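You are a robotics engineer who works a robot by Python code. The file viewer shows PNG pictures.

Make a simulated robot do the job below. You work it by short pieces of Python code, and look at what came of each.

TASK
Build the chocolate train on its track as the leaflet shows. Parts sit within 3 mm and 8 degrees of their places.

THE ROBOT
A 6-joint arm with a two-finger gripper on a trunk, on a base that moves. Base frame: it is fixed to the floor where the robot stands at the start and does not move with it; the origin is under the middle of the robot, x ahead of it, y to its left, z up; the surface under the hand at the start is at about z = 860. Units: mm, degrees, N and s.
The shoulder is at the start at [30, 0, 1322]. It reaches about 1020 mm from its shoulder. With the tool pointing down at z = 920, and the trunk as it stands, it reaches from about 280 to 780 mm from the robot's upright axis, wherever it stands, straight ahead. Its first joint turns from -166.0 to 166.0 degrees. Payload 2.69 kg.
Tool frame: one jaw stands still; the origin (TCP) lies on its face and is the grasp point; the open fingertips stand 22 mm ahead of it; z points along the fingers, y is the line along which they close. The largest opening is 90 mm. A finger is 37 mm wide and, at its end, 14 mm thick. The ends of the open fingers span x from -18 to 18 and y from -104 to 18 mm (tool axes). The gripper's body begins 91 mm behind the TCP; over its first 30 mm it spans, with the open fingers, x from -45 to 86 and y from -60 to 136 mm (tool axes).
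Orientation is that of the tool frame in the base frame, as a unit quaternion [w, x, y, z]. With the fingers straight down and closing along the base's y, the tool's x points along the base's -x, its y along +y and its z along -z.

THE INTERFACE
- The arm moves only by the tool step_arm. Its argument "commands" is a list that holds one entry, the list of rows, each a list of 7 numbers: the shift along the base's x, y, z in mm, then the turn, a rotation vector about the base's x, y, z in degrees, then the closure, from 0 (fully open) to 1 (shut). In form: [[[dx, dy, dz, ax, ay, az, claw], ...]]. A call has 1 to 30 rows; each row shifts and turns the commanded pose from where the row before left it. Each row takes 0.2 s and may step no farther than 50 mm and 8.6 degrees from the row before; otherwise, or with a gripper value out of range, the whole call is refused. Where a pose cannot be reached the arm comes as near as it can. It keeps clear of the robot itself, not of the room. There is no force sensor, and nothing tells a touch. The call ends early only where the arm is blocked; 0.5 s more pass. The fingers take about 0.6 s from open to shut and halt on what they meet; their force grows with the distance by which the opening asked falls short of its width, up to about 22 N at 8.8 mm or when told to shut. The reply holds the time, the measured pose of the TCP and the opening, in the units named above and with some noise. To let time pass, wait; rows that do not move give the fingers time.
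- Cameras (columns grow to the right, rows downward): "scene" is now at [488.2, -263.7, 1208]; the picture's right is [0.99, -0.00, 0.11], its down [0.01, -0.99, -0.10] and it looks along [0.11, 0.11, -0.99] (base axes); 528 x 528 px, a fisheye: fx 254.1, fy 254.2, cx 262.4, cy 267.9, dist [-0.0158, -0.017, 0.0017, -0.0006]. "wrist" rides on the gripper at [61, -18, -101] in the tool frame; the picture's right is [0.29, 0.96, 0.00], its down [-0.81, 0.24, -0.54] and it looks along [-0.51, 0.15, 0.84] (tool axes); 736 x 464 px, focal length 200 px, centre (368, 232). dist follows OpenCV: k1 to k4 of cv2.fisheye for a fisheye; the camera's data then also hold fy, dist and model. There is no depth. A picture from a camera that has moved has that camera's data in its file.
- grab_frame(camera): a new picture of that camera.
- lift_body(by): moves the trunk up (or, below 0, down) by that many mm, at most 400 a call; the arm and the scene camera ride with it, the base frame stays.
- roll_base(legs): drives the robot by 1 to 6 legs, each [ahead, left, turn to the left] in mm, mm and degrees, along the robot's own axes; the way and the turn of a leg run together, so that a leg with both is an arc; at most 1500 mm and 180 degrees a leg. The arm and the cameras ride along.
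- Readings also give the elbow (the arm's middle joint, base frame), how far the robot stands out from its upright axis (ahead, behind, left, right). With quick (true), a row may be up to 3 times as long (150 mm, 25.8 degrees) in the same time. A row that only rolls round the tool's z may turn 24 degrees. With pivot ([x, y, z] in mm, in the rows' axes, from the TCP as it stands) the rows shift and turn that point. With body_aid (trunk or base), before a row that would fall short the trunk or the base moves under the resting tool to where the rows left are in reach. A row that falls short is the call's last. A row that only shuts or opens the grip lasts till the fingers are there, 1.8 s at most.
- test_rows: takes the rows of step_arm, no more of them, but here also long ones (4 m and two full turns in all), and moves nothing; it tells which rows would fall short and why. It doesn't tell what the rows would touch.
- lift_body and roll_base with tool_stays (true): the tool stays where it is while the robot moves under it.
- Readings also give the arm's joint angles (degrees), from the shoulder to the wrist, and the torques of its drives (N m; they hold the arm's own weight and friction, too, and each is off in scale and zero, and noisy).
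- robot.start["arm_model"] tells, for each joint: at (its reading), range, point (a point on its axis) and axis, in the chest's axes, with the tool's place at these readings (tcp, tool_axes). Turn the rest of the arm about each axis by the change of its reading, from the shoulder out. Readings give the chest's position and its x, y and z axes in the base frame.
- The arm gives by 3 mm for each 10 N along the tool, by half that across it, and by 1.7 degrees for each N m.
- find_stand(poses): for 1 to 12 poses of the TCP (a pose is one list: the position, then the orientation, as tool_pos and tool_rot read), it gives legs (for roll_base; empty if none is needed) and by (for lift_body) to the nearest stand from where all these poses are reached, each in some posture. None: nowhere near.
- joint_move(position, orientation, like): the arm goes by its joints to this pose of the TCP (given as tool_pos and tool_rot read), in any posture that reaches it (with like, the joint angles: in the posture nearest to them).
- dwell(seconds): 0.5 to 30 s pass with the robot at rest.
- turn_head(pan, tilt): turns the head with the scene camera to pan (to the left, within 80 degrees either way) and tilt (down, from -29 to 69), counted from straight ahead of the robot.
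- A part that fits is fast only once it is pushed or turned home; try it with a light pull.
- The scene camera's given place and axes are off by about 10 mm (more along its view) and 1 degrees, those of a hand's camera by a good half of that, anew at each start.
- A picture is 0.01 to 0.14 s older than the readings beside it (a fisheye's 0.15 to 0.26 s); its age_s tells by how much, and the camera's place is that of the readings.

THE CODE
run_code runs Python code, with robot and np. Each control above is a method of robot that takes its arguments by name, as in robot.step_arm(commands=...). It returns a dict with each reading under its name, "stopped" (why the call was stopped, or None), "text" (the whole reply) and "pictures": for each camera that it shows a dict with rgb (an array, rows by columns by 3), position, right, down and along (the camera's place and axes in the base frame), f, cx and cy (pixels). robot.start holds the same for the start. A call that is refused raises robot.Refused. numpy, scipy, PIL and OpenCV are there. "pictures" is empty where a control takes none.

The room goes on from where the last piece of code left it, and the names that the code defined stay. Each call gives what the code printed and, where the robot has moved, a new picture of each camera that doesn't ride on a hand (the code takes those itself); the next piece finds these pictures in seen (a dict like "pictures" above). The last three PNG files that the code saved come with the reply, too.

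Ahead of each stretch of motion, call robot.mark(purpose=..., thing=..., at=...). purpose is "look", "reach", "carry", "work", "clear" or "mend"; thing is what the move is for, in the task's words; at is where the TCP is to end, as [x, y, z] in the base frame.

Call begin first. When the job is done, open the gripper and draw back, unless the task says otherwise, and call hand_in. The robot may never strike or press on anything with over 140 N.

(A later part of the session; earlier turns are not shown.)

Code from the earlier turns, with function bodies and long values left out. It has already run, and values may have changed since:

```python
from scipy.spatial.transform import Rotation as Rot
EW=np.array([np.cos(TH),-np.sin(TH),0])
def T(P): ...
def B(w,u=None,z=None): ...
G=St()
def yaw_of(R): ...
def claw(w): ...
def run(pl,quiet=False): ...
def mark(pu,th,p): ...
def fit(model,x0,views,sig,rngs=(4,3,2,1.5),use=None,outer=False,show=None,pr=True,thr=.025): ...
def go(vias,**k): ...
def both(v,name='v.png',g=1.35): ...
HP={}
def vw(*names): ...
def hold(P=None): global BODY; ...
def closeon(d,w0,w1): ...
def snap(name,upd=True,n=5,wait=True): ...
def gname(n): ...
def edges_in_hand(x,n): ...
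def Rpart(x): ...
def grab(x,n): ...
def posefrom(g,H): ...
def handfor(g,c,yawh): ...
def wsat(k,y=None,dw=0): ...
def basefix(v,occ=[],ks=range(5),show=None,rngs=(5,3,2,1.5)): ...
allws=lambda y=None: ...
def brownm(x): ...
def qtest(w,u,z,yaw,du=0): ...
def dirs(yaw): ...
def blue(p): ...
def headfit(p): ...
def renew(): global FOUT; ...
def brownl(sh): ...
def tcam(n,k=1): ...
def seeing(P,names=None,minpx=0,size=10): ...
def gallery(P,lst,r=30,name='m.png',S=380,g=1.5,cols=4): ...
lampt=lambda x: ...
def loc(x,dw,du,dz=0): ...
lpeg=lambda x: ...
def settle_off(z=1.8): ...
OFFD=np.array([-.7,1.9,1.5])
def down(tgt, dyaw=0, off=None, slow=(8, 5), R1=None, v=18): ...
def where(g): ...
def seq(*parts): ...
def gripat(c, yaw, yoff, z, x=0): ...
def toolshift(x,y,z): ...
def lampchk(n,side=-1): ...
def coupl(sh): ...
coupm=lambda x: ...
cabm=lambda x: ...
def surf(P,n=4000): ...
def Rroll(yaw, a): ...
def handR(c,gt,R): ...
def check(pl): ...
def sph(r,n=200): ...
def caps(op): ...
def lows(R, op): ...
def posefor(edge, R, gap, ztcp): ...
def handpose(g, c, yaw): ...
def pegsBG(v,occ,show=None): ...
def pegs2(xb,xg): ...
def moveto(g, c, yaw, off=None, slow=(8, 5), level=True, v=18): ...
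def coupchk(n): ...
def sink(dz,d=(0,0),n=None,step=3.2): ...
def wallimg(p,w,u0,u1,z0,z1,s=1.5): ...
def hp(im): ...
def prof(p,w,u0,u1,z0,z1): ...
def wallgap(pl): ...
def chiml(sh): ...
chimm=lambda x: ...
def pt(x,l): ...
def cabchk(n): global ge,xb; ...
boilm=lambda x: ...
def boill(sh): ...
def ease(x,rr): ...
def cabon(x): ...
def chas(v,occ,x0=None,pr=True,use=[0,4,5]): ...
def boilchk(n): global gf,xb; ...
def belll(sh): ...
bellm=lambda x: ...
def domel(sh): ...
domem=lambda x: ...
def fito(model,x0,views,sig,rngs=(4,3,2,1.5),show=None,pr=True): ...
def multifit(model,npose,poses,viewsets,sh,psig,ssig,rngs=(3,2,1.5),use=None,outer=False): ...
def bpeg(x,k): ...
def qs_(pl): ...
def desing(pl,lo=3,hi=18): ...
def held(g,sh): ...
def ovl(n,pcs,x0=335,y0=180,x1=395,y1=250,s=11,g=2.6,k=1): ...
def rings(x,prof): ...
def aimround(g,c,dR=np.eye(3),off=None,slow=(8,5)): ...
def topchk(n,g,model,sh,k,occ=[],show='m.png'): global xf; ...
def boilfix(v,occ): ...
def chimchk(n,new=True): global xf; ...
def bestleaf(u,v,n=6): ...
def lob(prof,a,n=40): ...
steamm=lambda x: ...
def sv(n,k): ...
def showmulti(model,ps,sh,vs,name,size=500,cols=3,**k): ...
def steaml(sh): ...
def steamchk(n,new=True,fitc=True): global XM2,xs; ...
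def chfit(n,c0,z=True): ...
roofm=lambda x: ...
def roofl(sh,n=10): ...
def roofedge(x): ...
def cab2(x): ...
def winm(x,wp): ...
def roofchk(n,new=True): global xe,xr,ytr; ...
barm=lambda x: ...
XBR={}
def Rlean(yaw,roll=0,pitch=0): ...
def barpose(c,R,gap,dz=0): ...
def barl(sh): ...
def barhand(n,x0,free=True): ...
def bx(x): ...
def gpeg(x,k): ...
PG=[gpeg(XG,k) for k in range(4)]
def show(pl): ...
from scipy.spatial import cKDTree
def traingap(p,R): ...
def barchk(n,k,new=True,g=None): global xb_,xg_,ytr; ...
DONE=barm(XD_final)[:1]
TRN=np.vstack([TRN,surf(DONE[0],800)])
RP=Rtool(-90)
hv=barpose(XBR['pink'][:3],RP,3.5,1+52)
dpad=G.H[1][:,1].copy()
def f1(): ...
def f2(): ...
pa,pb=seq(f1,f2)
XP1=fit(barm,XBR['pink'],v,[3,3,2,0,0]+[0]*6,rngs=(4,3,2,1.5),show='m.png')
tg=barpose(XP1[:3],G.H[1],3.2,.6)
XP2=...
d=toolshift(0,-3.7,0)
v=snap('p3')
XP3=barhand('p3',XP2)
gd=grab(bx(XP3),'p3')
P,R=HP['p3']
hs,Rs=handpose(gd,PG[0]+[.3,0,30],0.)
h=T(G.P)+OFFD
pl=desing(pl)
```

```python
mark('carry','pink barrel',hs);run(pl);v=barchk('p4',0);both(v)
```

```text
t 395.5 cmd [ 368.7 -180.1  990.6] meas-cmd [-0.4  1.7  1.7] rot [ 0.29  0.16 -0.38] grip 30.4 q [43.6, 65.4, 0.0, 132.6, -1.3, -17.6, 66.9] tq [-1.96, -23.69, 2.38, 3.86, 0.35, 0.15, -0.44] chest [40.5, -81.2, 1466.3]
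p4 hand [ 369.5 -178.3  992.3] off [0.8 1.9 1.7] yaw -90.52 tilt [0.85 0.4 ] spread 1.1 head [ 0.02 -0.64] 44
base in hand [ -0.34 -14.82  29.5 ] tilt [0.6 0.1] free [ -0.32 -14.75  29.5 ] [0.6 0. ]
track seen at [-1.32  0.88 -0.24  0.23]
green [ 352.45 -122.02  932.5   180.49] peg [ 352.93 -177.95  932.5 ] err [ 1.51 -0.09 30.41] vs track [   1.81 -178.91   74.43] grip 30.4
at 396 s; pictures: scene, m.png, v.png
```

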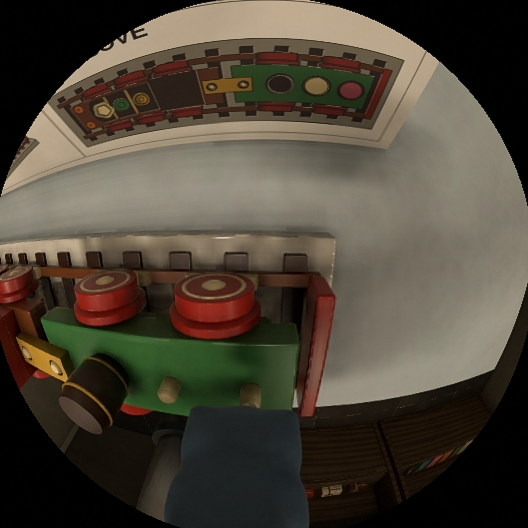

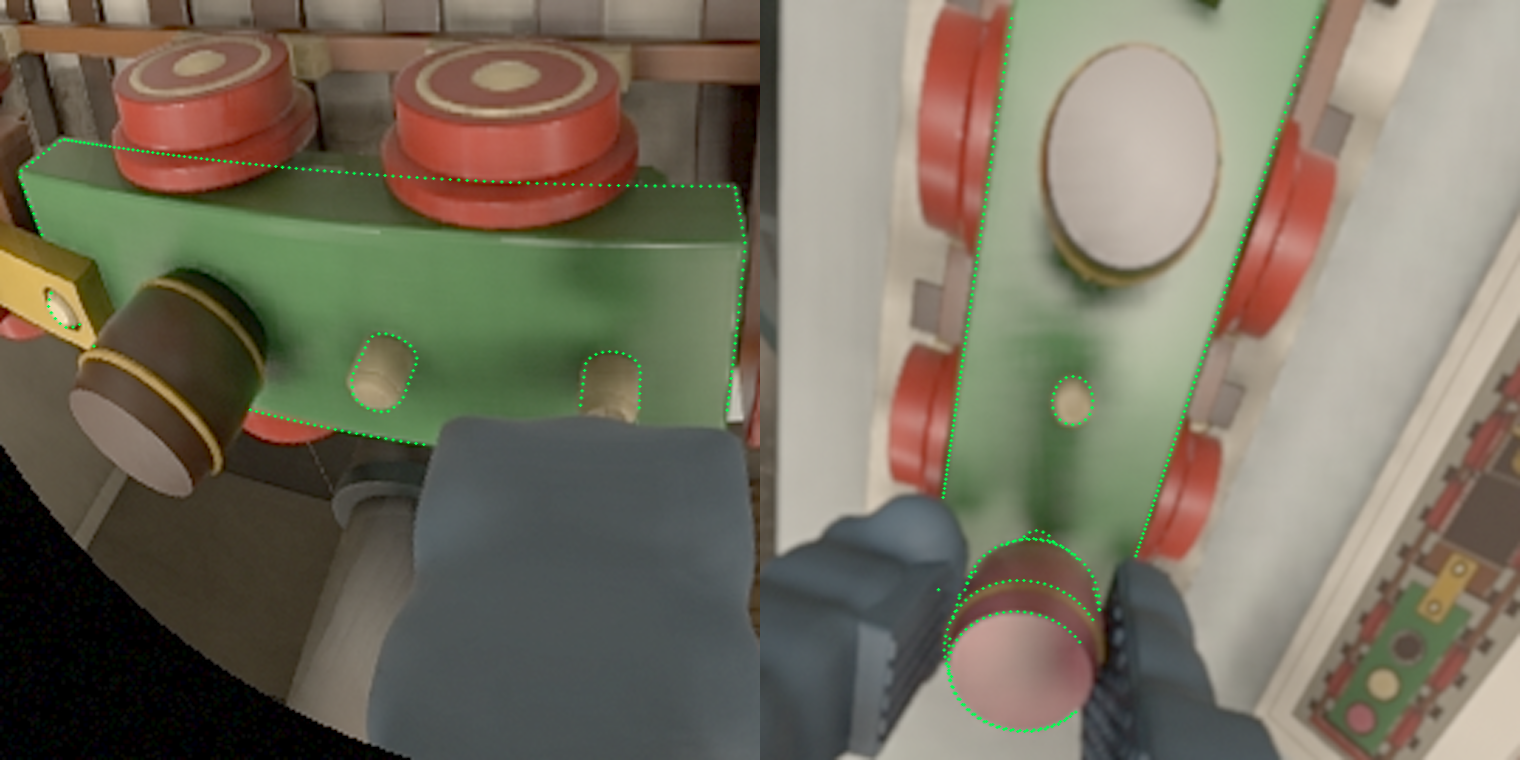

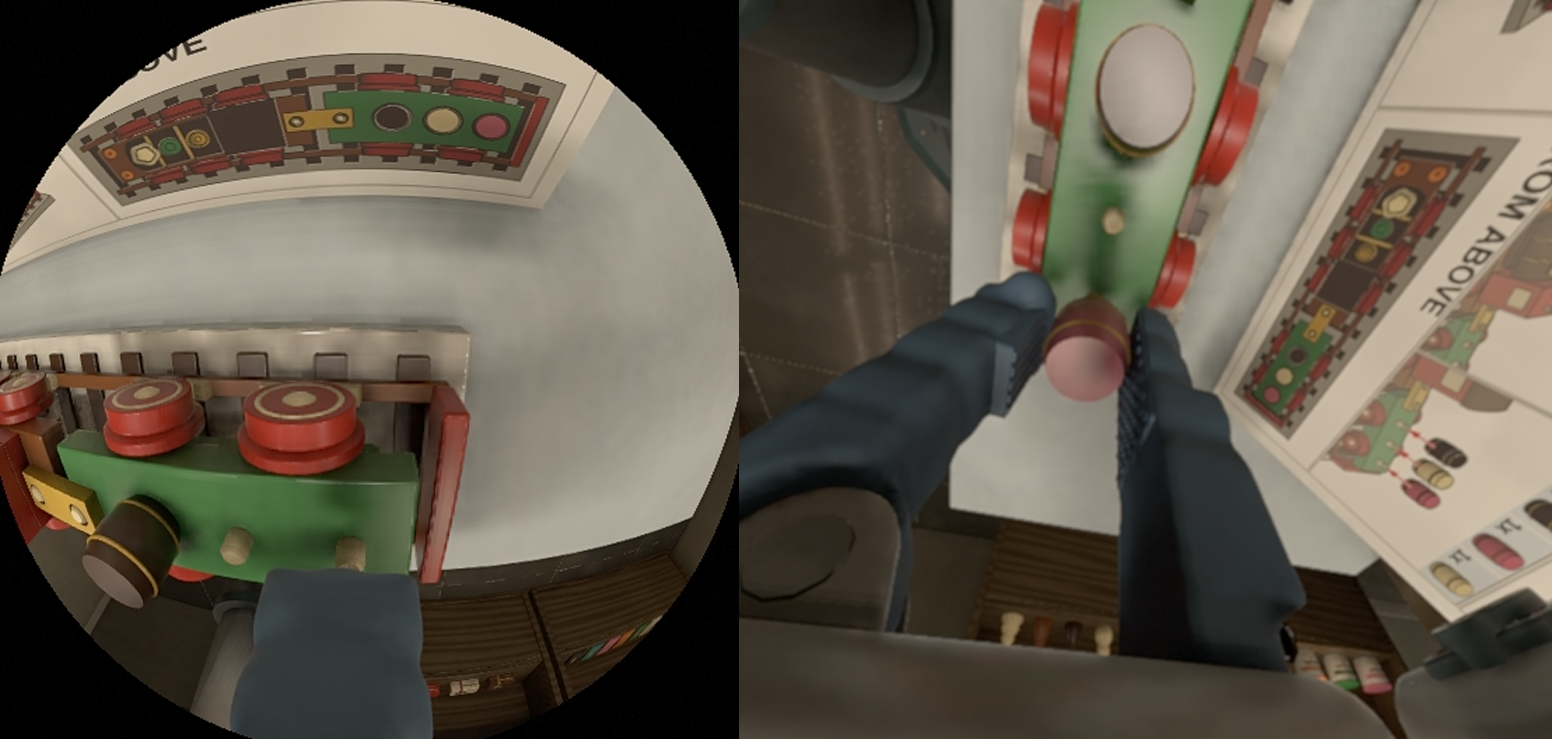

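```python
gd=(np.array([-.33,-14.85,29.5]),gd[1]);pg=gpeg(xg_,0)
dR=Rot.from_rotvec(-np.radians(.5)*EW).as_matrix()
pl=aimround(gd,pg+[.2,-.1,14.5],dR,off=(.3,1.8,1.6));print(np.round([T(p) for p,R,c in pl],1).tolist())
if check(pl):
    mark('carry','pink barrel',T(pl[-1][0]+G.off));run(pl);v=barchk('p5',0)
```

```text
[[368.5, -180.1, 986.8], [368.2, -180.0, 981.8], [368.0, -179.9, 978.0], [367.9, -179.8, 974.8]]
rows 4 hand-leaflet 53 arm axis-leaflet 264 ikerr 0.0 max|q4| 1 q end [ 43.  69. 131.   1. -19.  65.] | every row is in reach
t 397.1 cmd [ 367.9 -179.8  974.8] meas-cmd [-1.1  0.9 -0.4] rot [ 0.38  0.17 -0.37] grip 30.4 q [43.4, 68.1, 0.0, 131.2, 0.1, -18.9, 65.7] tq [-1.44, -24.11, 2.3, 4.04, 0.31, 0.15, -0.46] chest [40.5, -81.3, 1466.3]
p5 hand [ 367.2 -178.6  975.8] off [-0.7  1.2  1. ] yaw -90.51 tilt [0.42 0.48] spread 0.7 head [ 0.05 -0.65] 42
base in hand [ -0.23 -14.77  29.5 ] tilt [0.1 0.2] free [  0.16 -14.4   29.5 ] [ 0.9 -0.5]
track seen at [-1.67  0.79 -0.2   0.21]
green [ 351.69 -121.54  932.31  180.21] peg [ 351.89 -177.47  932.31] err [ 0.32 -1.05 14.12] vs track [   0.09 -179.3    57.9 ] grip 30.4
at 398 s; pictures: scene, m.png
```

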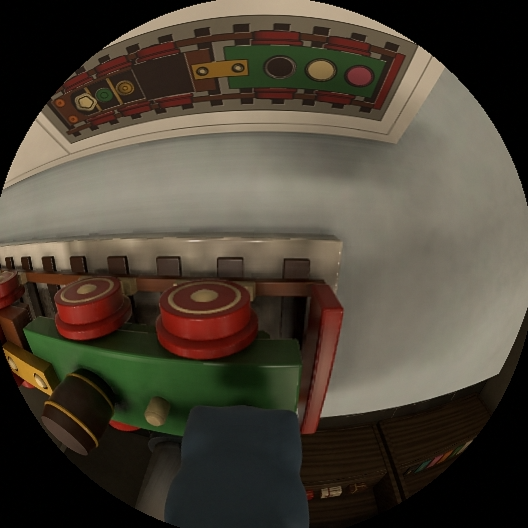

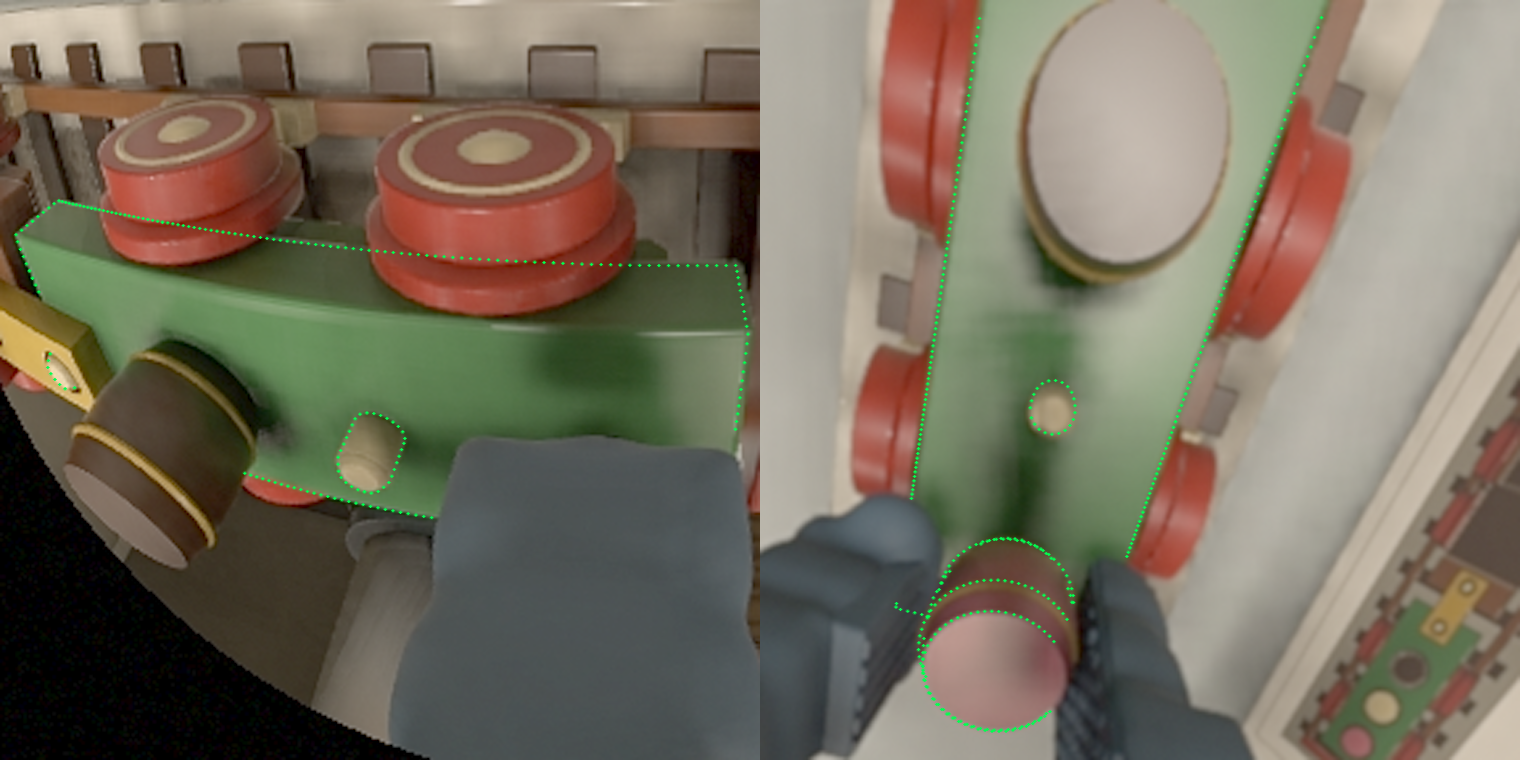

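```python
p=T(G.H[0]);mark('carry','pink barrel',p+[.1,.7,-6])
p0=G.P.copy();run([(p0+B(.1,.7,-2),G.R,G.c),(p0+B(.1,.7,-4),G.R,G.c),(p0+B(.1,.7,-6),G.R,G.c)]);v=barchk('p6',0)
```

```text
t 398.5 cmd [ 368.  -179.1  968.8] meas-cmd [-0.4  0.2  0.9] rot [ 0.29  0.24 -0.37] grip 30.4 q [43.2, 68.9, 0.0, 130.6, 0.2, -19.2, 65.8] tq [-2.26, -24.31, 2.46, 4.08, 0.29, 0.29, -0.44] chest [40.5, -81.3, 1466.3]
p6 hand [ 367.9 -178.3  970.5] off [-0.1  0.8  1.7] yaw -90.53 tilt [0.37 0.39] spread 0.8 head [ 0.04 -0.66] 49
base in hand [ -0.2  -14.76  29.5 ] tilt [0.1 0.1] free [  0.26 -14.52  29.5 ] [ 1.  -0.4]
track seen at [-0.99 -0.07  0.1   0.18]
green [ 352.4  -122.69  932.69  180.12] peg [ 352.52 -178.62  932.69] err [0.41 0.4  8.37] vs track [   0.31 -178.15   52.23] grip 30.4
at 399 s; pictures: scene, m.png
```

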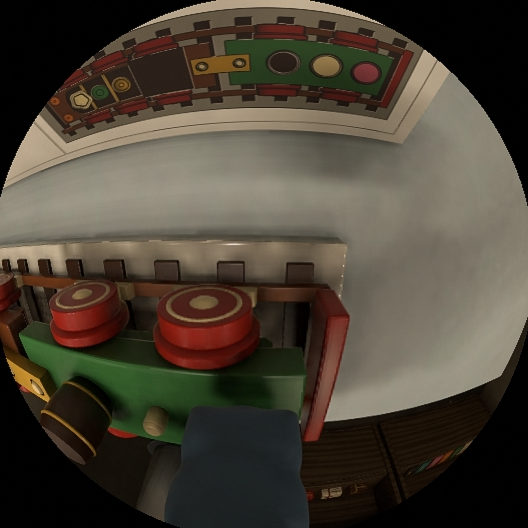

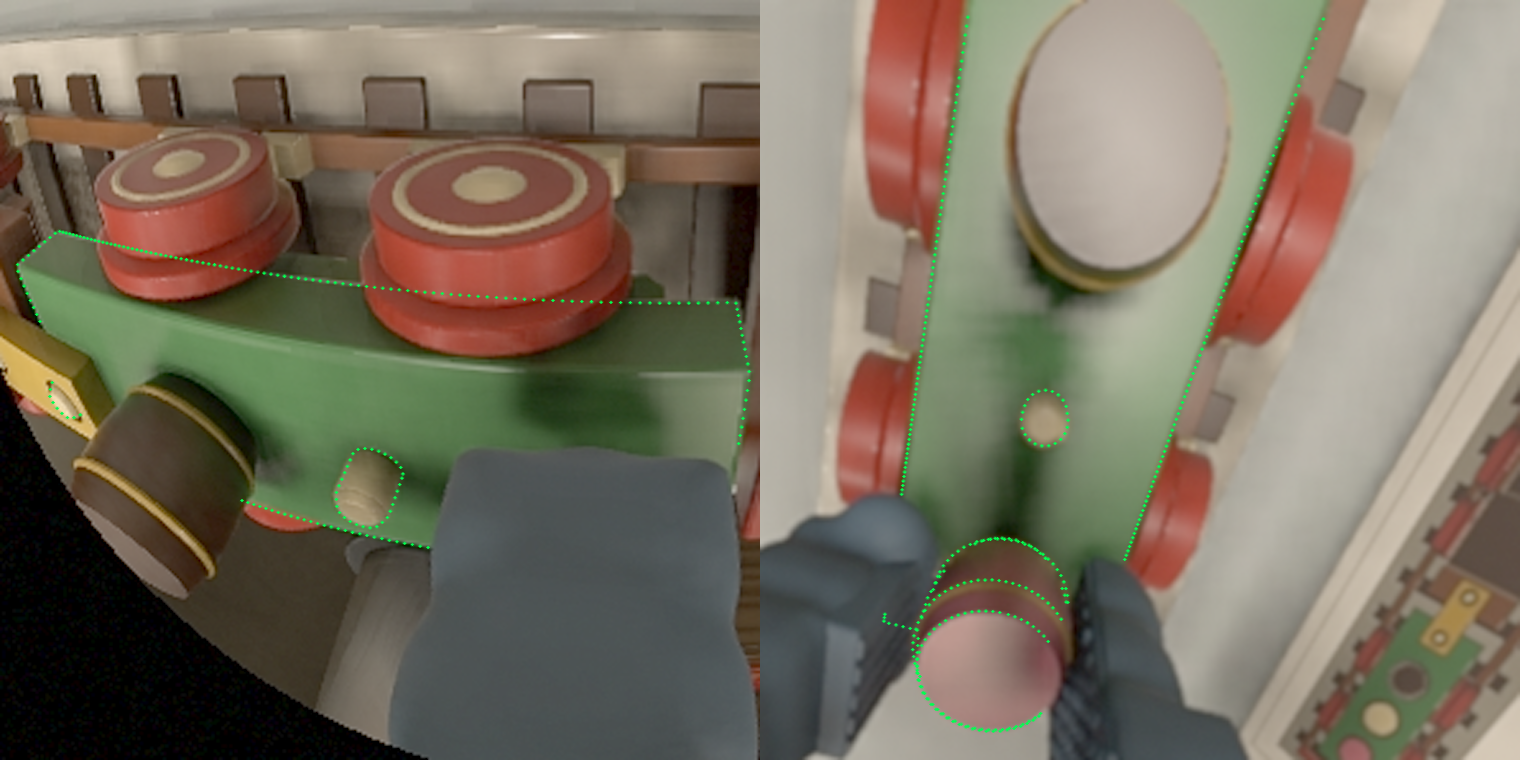

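```python
p=T(G.H[0]);mark('carry','pink barrel',p+[-.2,-.2,-8.1]);sink(8.1,(-.2,-.2),n=3);v=barchk('p7',0)
XP_final=xb_.copy();DONE=DONE+barm(XP_final)[:1];hold(None)
XCr=fit(barm,XBR['cream'],[vw('u1')[0],vw('u1')[1]],[3,3,0,0,0]+[0]*6,rngs=(3,2,1.5))
hv=barpose(XCr[:3],RP,3.5,1+52);print(hv)
dpad=B(1,0,0)
def f1(): return [(G.P,G.R,claw(34)),(G.P+dpad*1.2,G.R,claw(39)),(G.P+dpad*2.5,G.R,claw(39))]
def f2():
    G.off=B(*OFFD);h=T(G.P)+OFFD
    return desing(go([(h[0]+1,h[1],1030),(405,-50,1112),(450,200,1112),(625,hv[1],1030),hv],yaw=-90,R1=RP,width=43,yspan=(.12,.5),rspan=(.12,.42),cspan=(.25,.8),rad=55,vstart=(8,14),vend=(18,10)))
o0=G.off.copy();pa,pb=seq(f1,f2);G.off=o0
ok=check(pa+pb);show(pa+pb);print(wallgap(pb))
```

```text
t 400.0 cmd [ 367.8 -179.3  960.7] meas-cmd [-1.3 -0.8  1.2] rot [ 0.38  0.17 -0.37] grip 30.4 q [43.4, 70.2, 0.0, 129.6, 0.1, -19.5, 65.7] tq [-0.98, -24.83, 2.54, 4.14, 0.19, 0.2, -0.39] chest [40.6, -81.3, 1466.3]
p7 hand [ 367.3 -179.2  962.3] off [-0.5  0.2  1.6] yaw -90.53 tilt [0.43 0.44] spread 1.3 head [ 0.05 -0.67] 46
base in hand [ -0.21 -14.82  29.5 ] tilt [0.1 0.2] free [  0.25 -14.8   29.5 ] [1.  0.1]
track seen at [-1.18  0.04 -0.06  0.12]
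green [ 351.89 -122.67  932.57  179.93] peg [ 351.82 -178.59  932.57] err [ 0.45 -0.44  0.37] vs track [   0.22 -179.07   44.27] grip 30.4
[628.6, 258.6, 858.5, 0.0, 0.0, 13.7, 16.0, 37.4, 15.8, 7.5, 1.9] n [355, 216] med [0.25, 0.18]
[648.1585474  258.61557563 940.6       ]
rows 25 hand-leaflet 24 arm axis-leaflet 113 ikerr 0.0 max|q4| 5 q end [-10.  84.  64.   0.  32. 119.] | every row is in reach
[[368, -179, 961, -90, 0, 0, 34, 46, 49], [369, -179, 961, -90, 0, 0, 39, 45, 49], [370, -179, 961, -90, 0, 0, 39, 44, 49], [370, -179, 969, -90, 0, 0, 39, 48, 49], [371, -178, 990, -90, 0, 0, 39, 58, 49], [374, -167, 1023, -90, 0, 0, 39, 72, 50], [382, -141, 1053, -90, 0, 0, 39, 81, 62], [391, -108, 1075, -90, 0, 0, 39, 84, 83], [400, -73, 1094, -90, 0, 0, 39, 87, 65], [408, -35, 1107, -90, 0, 0, 39, 86, 57], [416, 5, 1110, -90, 0, 0, 39, 81, 60], [423, 45, 1110, -90, 0, 0, 40, 75, 60], [430, 85, 1110, -90, 0, 0, 40, 70, 36], [438, 125, 1110, -90, 0, 0, 41, 64, 30], [447, 165, 1109, -90, 0, 0, 42, 57, 37], [469, 198, 1101, -90, 0, 0, 42, 39, 64], [502, 215, 1086, -90, 0, 0, 43, 24, 94], [538, 227, 1070, -90, 0, 0, 43, 24, 129], [573, 239, 1053, -90, 0, 0, 43, 35, 159], [606, 250, 1032, -90, 0, 0, 43, 46, 188], [630, 256, 1000, -90, 0, 0, 43, 52, 204], [640, 257, 972, -90, 0, 0, 43, 48, 208], [645, 257, 956, -90, 0, 0, 43, 48, 209], [647, 257, 946, -90, 0, 0, 43, 48, 210], [649, 257, 939, -90, 0, 0, 43, 48, 211]]
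[[129, 1, -20, 65], [129, 1, -19, 65], [129, 1, -19, 65], [130, 1, -19, 65], [132, 1, -18, 65], [135, 1, -16, 67], [138, 1, -14, 73], [140, 0, -11, 79], [140, 0, -8, 86], [140, -1, -6, 94], [138, -1, -4, 101], [136, -5, -1, 111], [133, 4, 2, 108], [129, 2, 5, 115], [124, 1, 8, 120], [118, 1, 12, 123], [110, 1, 16, 122], [102, 0, 20, 122], [94, 0, 24, 121], [85, 0, 28, 120], [76, 0, 30, 119], [71, 0, 31, 119], [68, 0, 31, 119], [66, 0, 32, 119], [64, 0, 32, 119]]
48
at 401 s; pictures: scene, m.png
```

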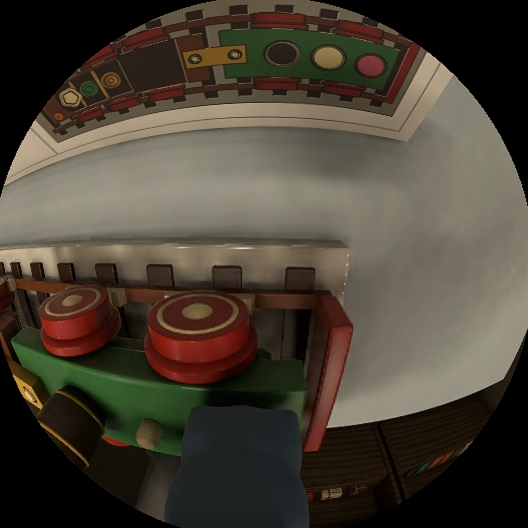

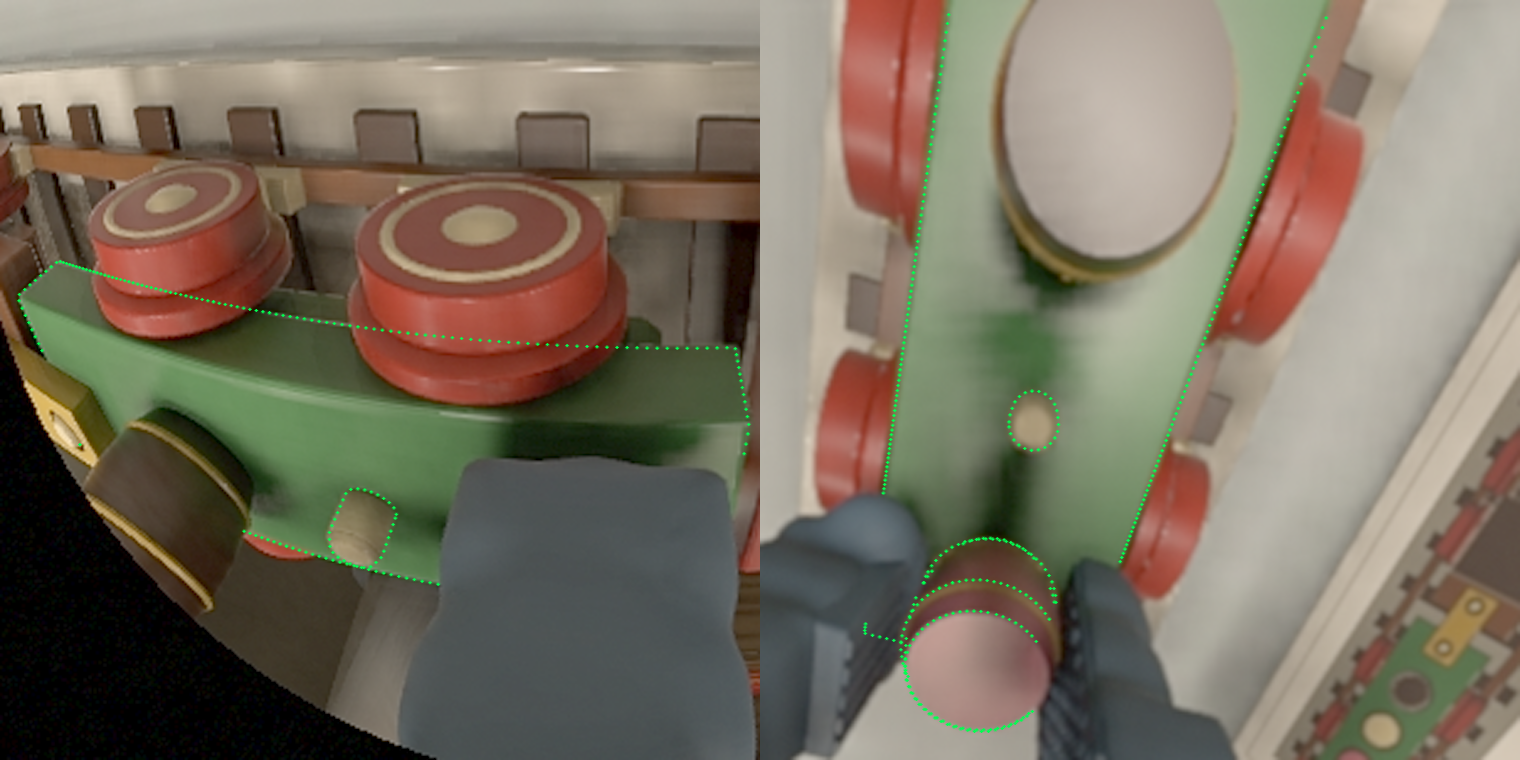

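```python
def f2():
    G.off=B(*OFFD);h=T(G.P)+OFFD
    return desing(go([(h[0]+1,h[1],1035),(405,-50,1112),(452,215,1112),(628,hv[1],1025),hv],yaw=-90,R1=RP,width=43,yspan=(.12,.5),rspan=(.12,.42),cspan=(.25,.8),rad=55,vstart=(8,14),vend=(18,10)))
o0=G.off.copy();pa,pb=seq(f1,f2);G.off=o0
if check(pa+pb):
    mark('clear','pink barrel',T(G.H[0]+2.5*dpad));run(pa,quiet=True)
    mark('reach','cream barrel',hv);run(pb)
    v=snap('w1');XW1=fit(barm,XCr,v,[3,3,2,0,0]+[0]*6,rngs=(4,3,2,1.5),show='m.png');both(v)
```

```text
rows 25 hand-leaflet 30 arm axis-leaflet 113 ikerr 0.0 max|q4| 5 q end [-10.  84.  64.   0.  32. 119.] | every row is in reach
t 407.2 cmd [648.9 256.7 939.1] meas-cmd [0.2 2.  0.1] rot [ 0.08  0.51 -0.12] grip 42.6 q [-10.1, 82.7, 0.0, 65.9, 0.5, 31.6, 118.5] tq [-1.44, -34.9, 2.14, -4.91, 0.36, 0.09, -0.45] chest [43.3, -75.5, 1466.8]
w1 hand [649.  258.6 939.5] off [0.1 1.9 0.4] yaw -90.24 tilt [0.31 0.51] spread 1.1 head [-0.   -0.68] 49
[629.3, 258.8, 858.8, 0.0, 0.0, 13.7, 16.0, 37.4, 15.8, 7.5, 1.9] n [123, 154] med [0.09, 0.1]
at 408 s; pictures: scene, m.png, v.png
```

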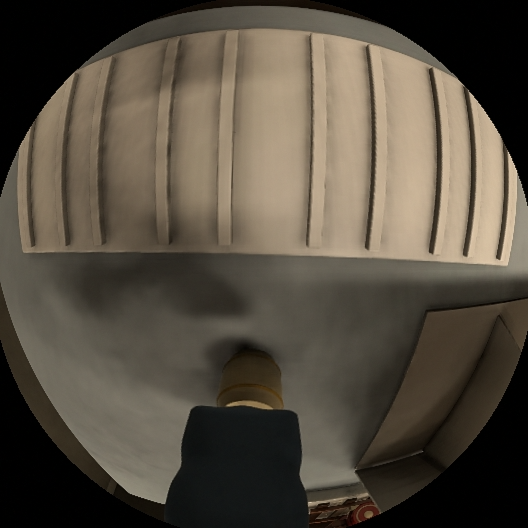

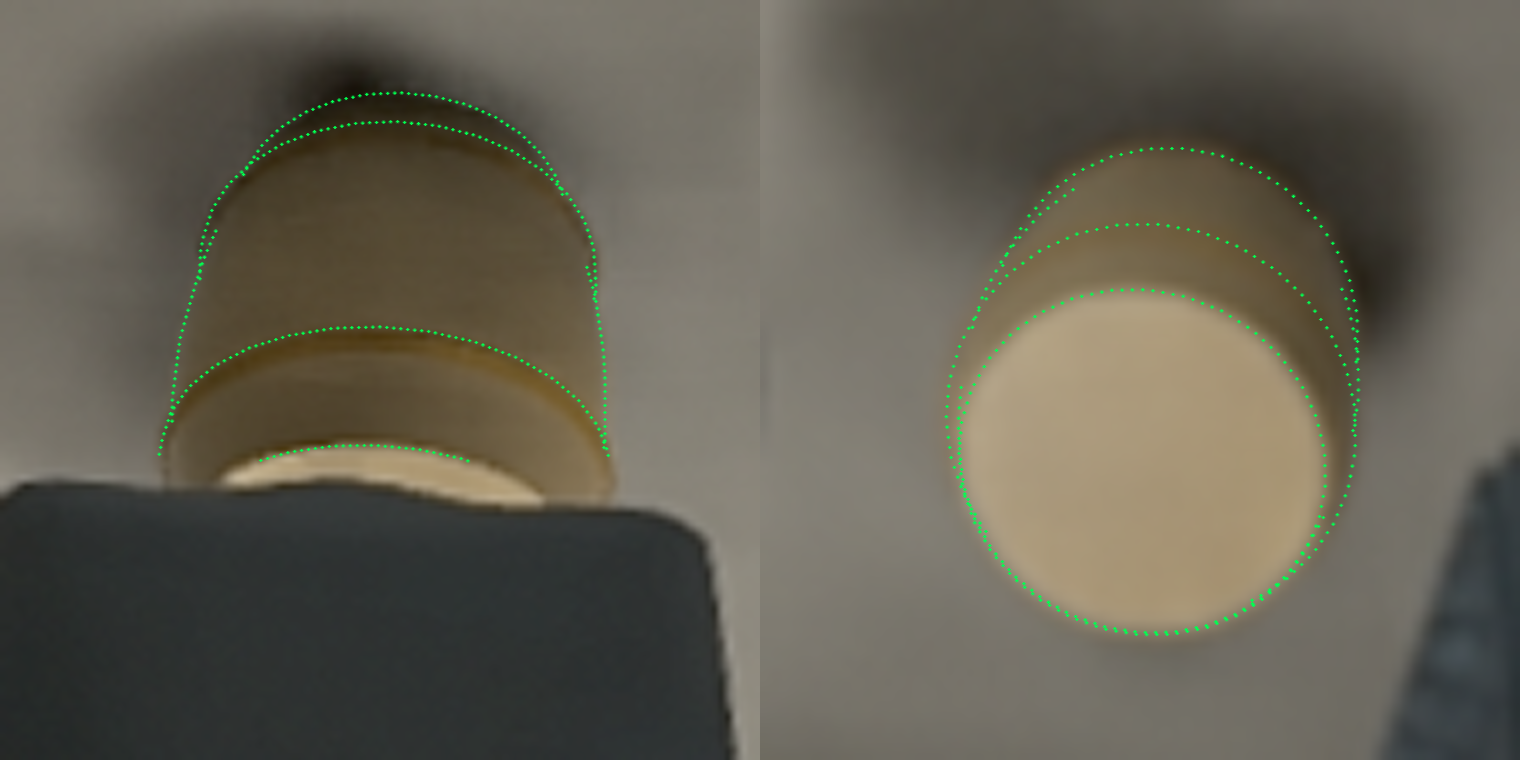

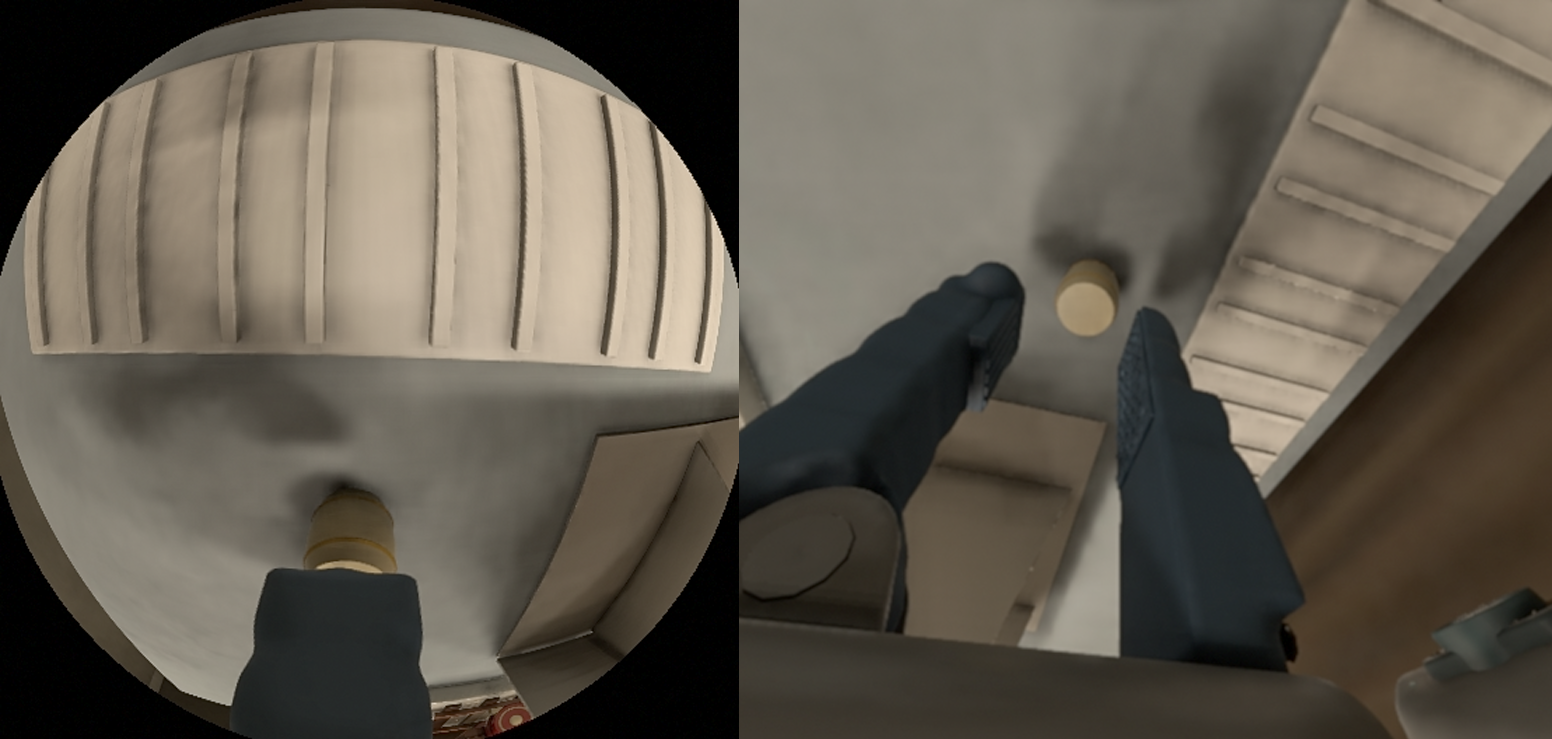

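```python
tg=barpose(XW1[:3],G.H[1],3.2,.5);print(tg)
pl=down(tg,off=(-.3,1.8,1.0),R1=G.R)
if check(pl):
    mark('reach','cream barrel',tg);run(pl);v=snap('w2');XW2=barhand('w2',XW1)
```

```text
[648.65786143 258.64860762 888.24174883]
rows 6 hand-leaflet 48 arm axis-leaflet 94 ikerr 0.0 max|q4| 0 q end [-10.  91.  57.   0.  32. 118.] | every row is in reach
t 409.2 cmd [649.  256.8 887.2] meas-cmd [-0.8 -0.6  0.7] rot [ 0.08  0.51 -0.22] grip 42.6 q [-10.0, 90.1, 0.0, 58.2, 0.5, 31.9, 118.5] tq [-1.69, -35.43, 2.11, -5.23, 0.23, 0.15, -0.46] chest [43.4, -75.5, 1466.7]
w2 hand [648.3 257.3 888.7] off [-0.7  0.5  1.4] yaw -90.23 tilt [0.33 0.45] spread 0.9 head [ 0.03 -0.68] 50
fixed [629.  258.6 858.8] belly in hand [  1.12 -19.26  11.34] free [628.5 258.7 858.7   0.5   0.8] [  1.08 -19.42  11.45]
at 410 s; pictures: scene, m.png
```

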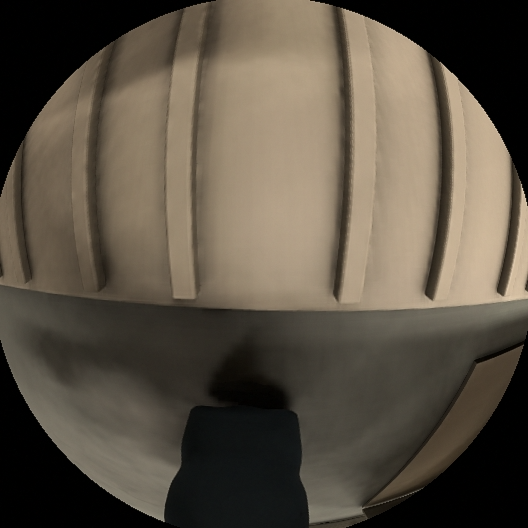

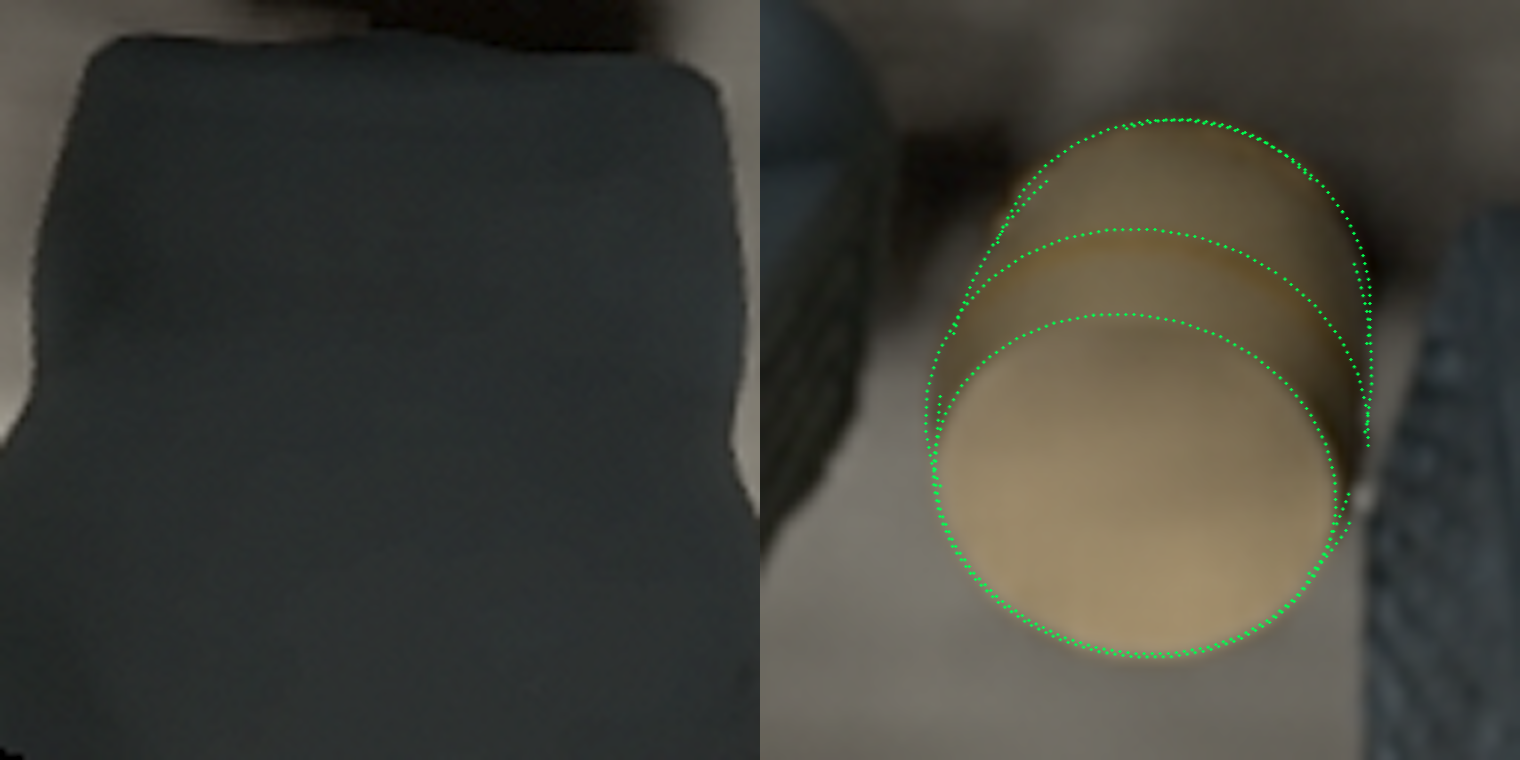

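```python
d=toolshift(1.0,-3.9,0);d[2]=0
mark('reach','cream barrel',T(G.H[0]+d));closeon(d,39,26)
v=snap('w3');XW3=barhand('w3',XW2);gd=grab(bx(XW3),'w3');print(gd[0].round(2))
P,R=HP['w3'];hold((np.vstack(barm(XW3))[::9]-P)@R)
TRN=np.vstack([TRN,surf(DONE[1],800)]);TK=cKDTree(TRN)
hs,Rs=handpose(gd,PG[1]+[.2,0,44],0.);print(hs,yaw_of(Rs))
G.off=B(*OFFD);h=T(G.P)+OFFD
pl=go([(h[0]-4,h[1],1000),(452,218,1112),(402,-50,1112),(hs[0],hs[1],1050),hs],yaw=yaw_of(Rs),R1=Rs,yspan=(.7,.9),rspan=(.7,.9),rad=55,vstart=(8,14),vend=(14,8))
pl=desing(pl);ok=check(pl);show(pl)
```

```text
t 411.1 cmd [645.1 257.9 887.2] meas-cmd [-0.8 -0.8  0.1] rot [ 0.   -0.   -0.12] grip 30.3 q [-10.4, 89.6, 0.0, 59.5, 0.0, 30.7, 119.3] tq [-1.73, -34.69, 2.05, -5.49, 0.23, 0.3, -0.45] chest [43.3, -75.5, 1466.8]
w3 hand [644.8 258.1 888.3] off [-0.2  0.3  1.1] yaw -90.21 tilt [0.2  0.13] spread 1.1 head [ 0.03 -0.68] 49
fixed [629.9 258.7 858.8] belly in hand [  0.5  -14.93  10.84] free [629.7 258.9 859.1   0.    0.3] [  0.66 -14.96  10.58]
[  0.44 -14.88  29.54]
[ 367.42714668 -138.16175503 1006.19226513] -90.21246066212389
rows 22 hand-leaflet 28 arm axis-leaflet 98 ikerr 0.0 max|q4| 7 q end [ 37.  64. 135.  -0. -19.  72.] | every row is in reach
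[[645, 258, 896, -90, 0, 0, 26, 49, 206], [644, 258, 917, -90, 0, 0, 26, 49, 205], [643, 258, 951, -90, 0, 0, 26, 49, 206], [631, 256, 989, -90, 0, 0, 26, 49, 204], [605, 250, 1019, -90, 0, 0, 26, 46, 182], [571, 242, 1040, -90, 0, 0, 26, 38, 157], [537, 235, 1060, -90, 0, 0, 26, 31, 130], [503, 227, 1081, -90, 0, 0, 26, 28, 101], [470, 213, 1099, -90, 0, 0, 26, 38, 74], [448, 181, 1109, -90, 0, 0, 26, 57, 45], [439, 142, 1110, -90, 0, 0, 26, 64, 31], [431, 102, 1110, -90, 0, 0, 26, 69, 28], [424, 62, 1110, -90, 0, 0, 26, 75, 51], [417, 22, 1110, -90, 0, 0, 26, 81, 57], [409, -18, 1109, -90, 0, 0, 26, 87, 56], [399, -56, 1101, -90, 0, 0, 26, 90, 57], [387, -91, 1083, -90, 0, 0, 26, 92, 73], [376, -120, 1059, -90, 0, 0, 26, 89, 59], [370, -135, 1035, -90, 0, 0, 26, 82, 37], [368, -139, 1019, -90, 0, 0, 26, 76, 25], [368, -140, 1011, -90, 0, 0, 26, 72, 20], [368, -140, 1005, -90, 0, 0, 26, 69, 15]]
[[60, 0, 31, 119], [63, 0, 31, 119], [68, 0, 30, 119], [76, 0, 29, 119], [85, 0, 26, 120], [94, 0, 22, 121], [102, 0, 19, 122], [109, 1, 16, 123], [117, 1, 13, 124], [123, 1, 9, 122], [128, 1, 5, 117], [132, 3, 2, 110], [135, -7, -1, 115], [138, -2, -3, 104], [140, -1, -5, 96], [141, -1, -8, 89], [141, -1, -11, 82], [140, -1, -15, 76], [138, 0, -17, 73], [137, 0, -18, 72], [136, 0, -19, 72], [135, 0, -19, 72]]
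at 412 s; pictures: scene, m.png
```

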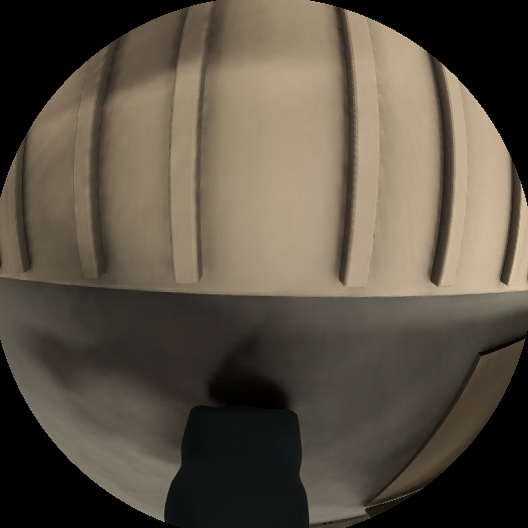

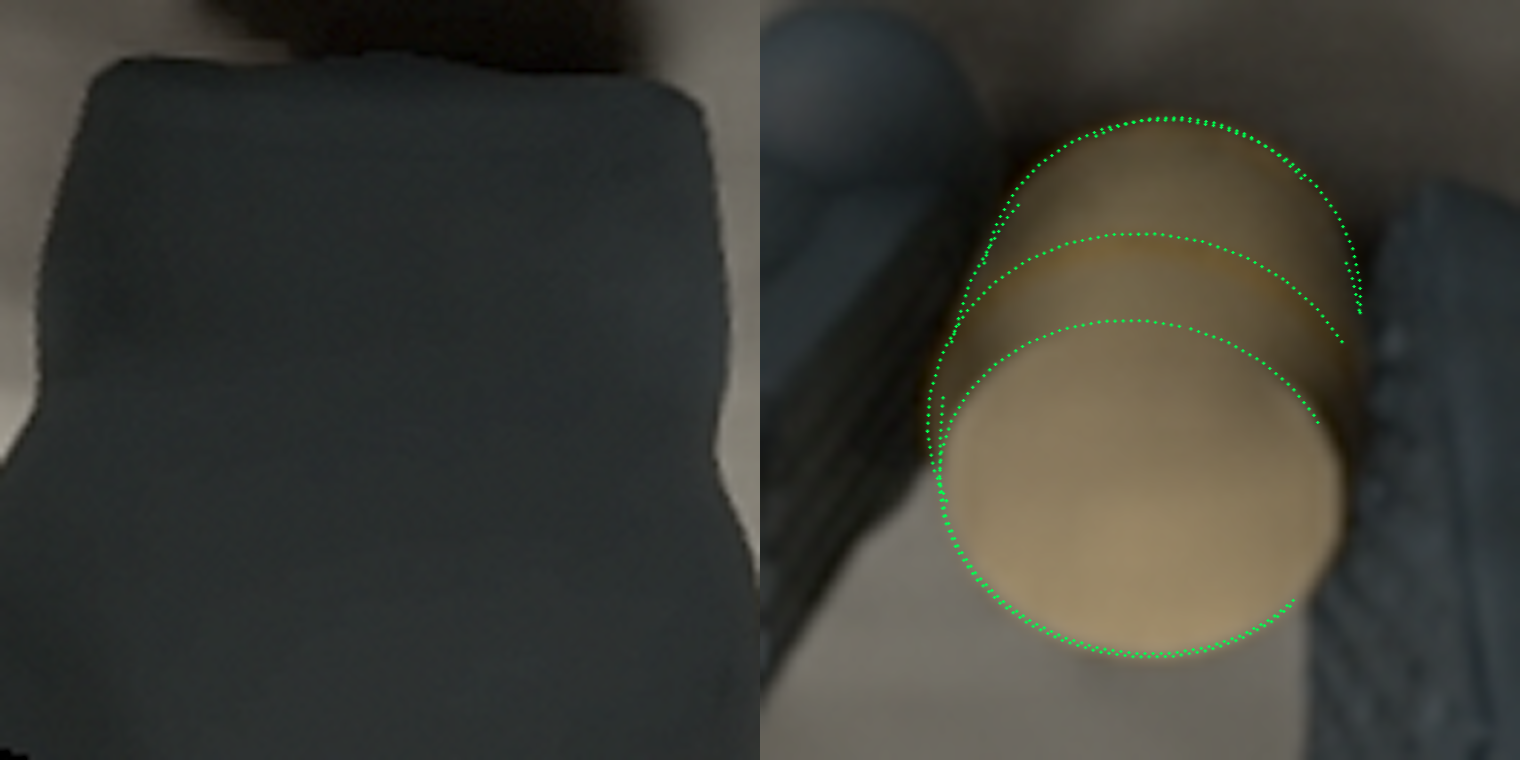

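```python
mark('carry','cream barrel',hs);run(pl);v=barchk('w4',1);both(v)
```

```text
t 417.1 cmd [ 368.1 -140.1 1004.7] meas-cmd [0.7 1.3 0.1] rot [-0.02  0.31 -0.32] grip 30.3 q [36.2, 63.7, 0.0, 136.1, 0.1, -19.6, 73.1] tq [-1.44, -22.91, 2.41, 4.33, 0.17, 0.12, -0.42] chest [41.5, -80.1, 1467.2]
w4 hand [ 368.5 -138.5 1005.9] off [0.4 1.5 1.2] yaw -90.71 tilt [0.33 0.49] spread 0.6 head [ 0.05 -0.64] 42
base in hand [  0.36 -14.8   29.54] tilt [0.1 0.4] free [  0.29 -14.54  29.54] [ 0.  -0.1]
track seen at [ 0.24  0.9  -0.27 -0.01]
green [ 352.63 -121.85  932.5   180.68] peg [ 352.81 -137.    932.5 ] err [ 0.65 -0.83 43.97] vs track [   0.5  -138.74   88.01] grip 30.3
at 418 s; pictures: scene, m.png, v.png
```

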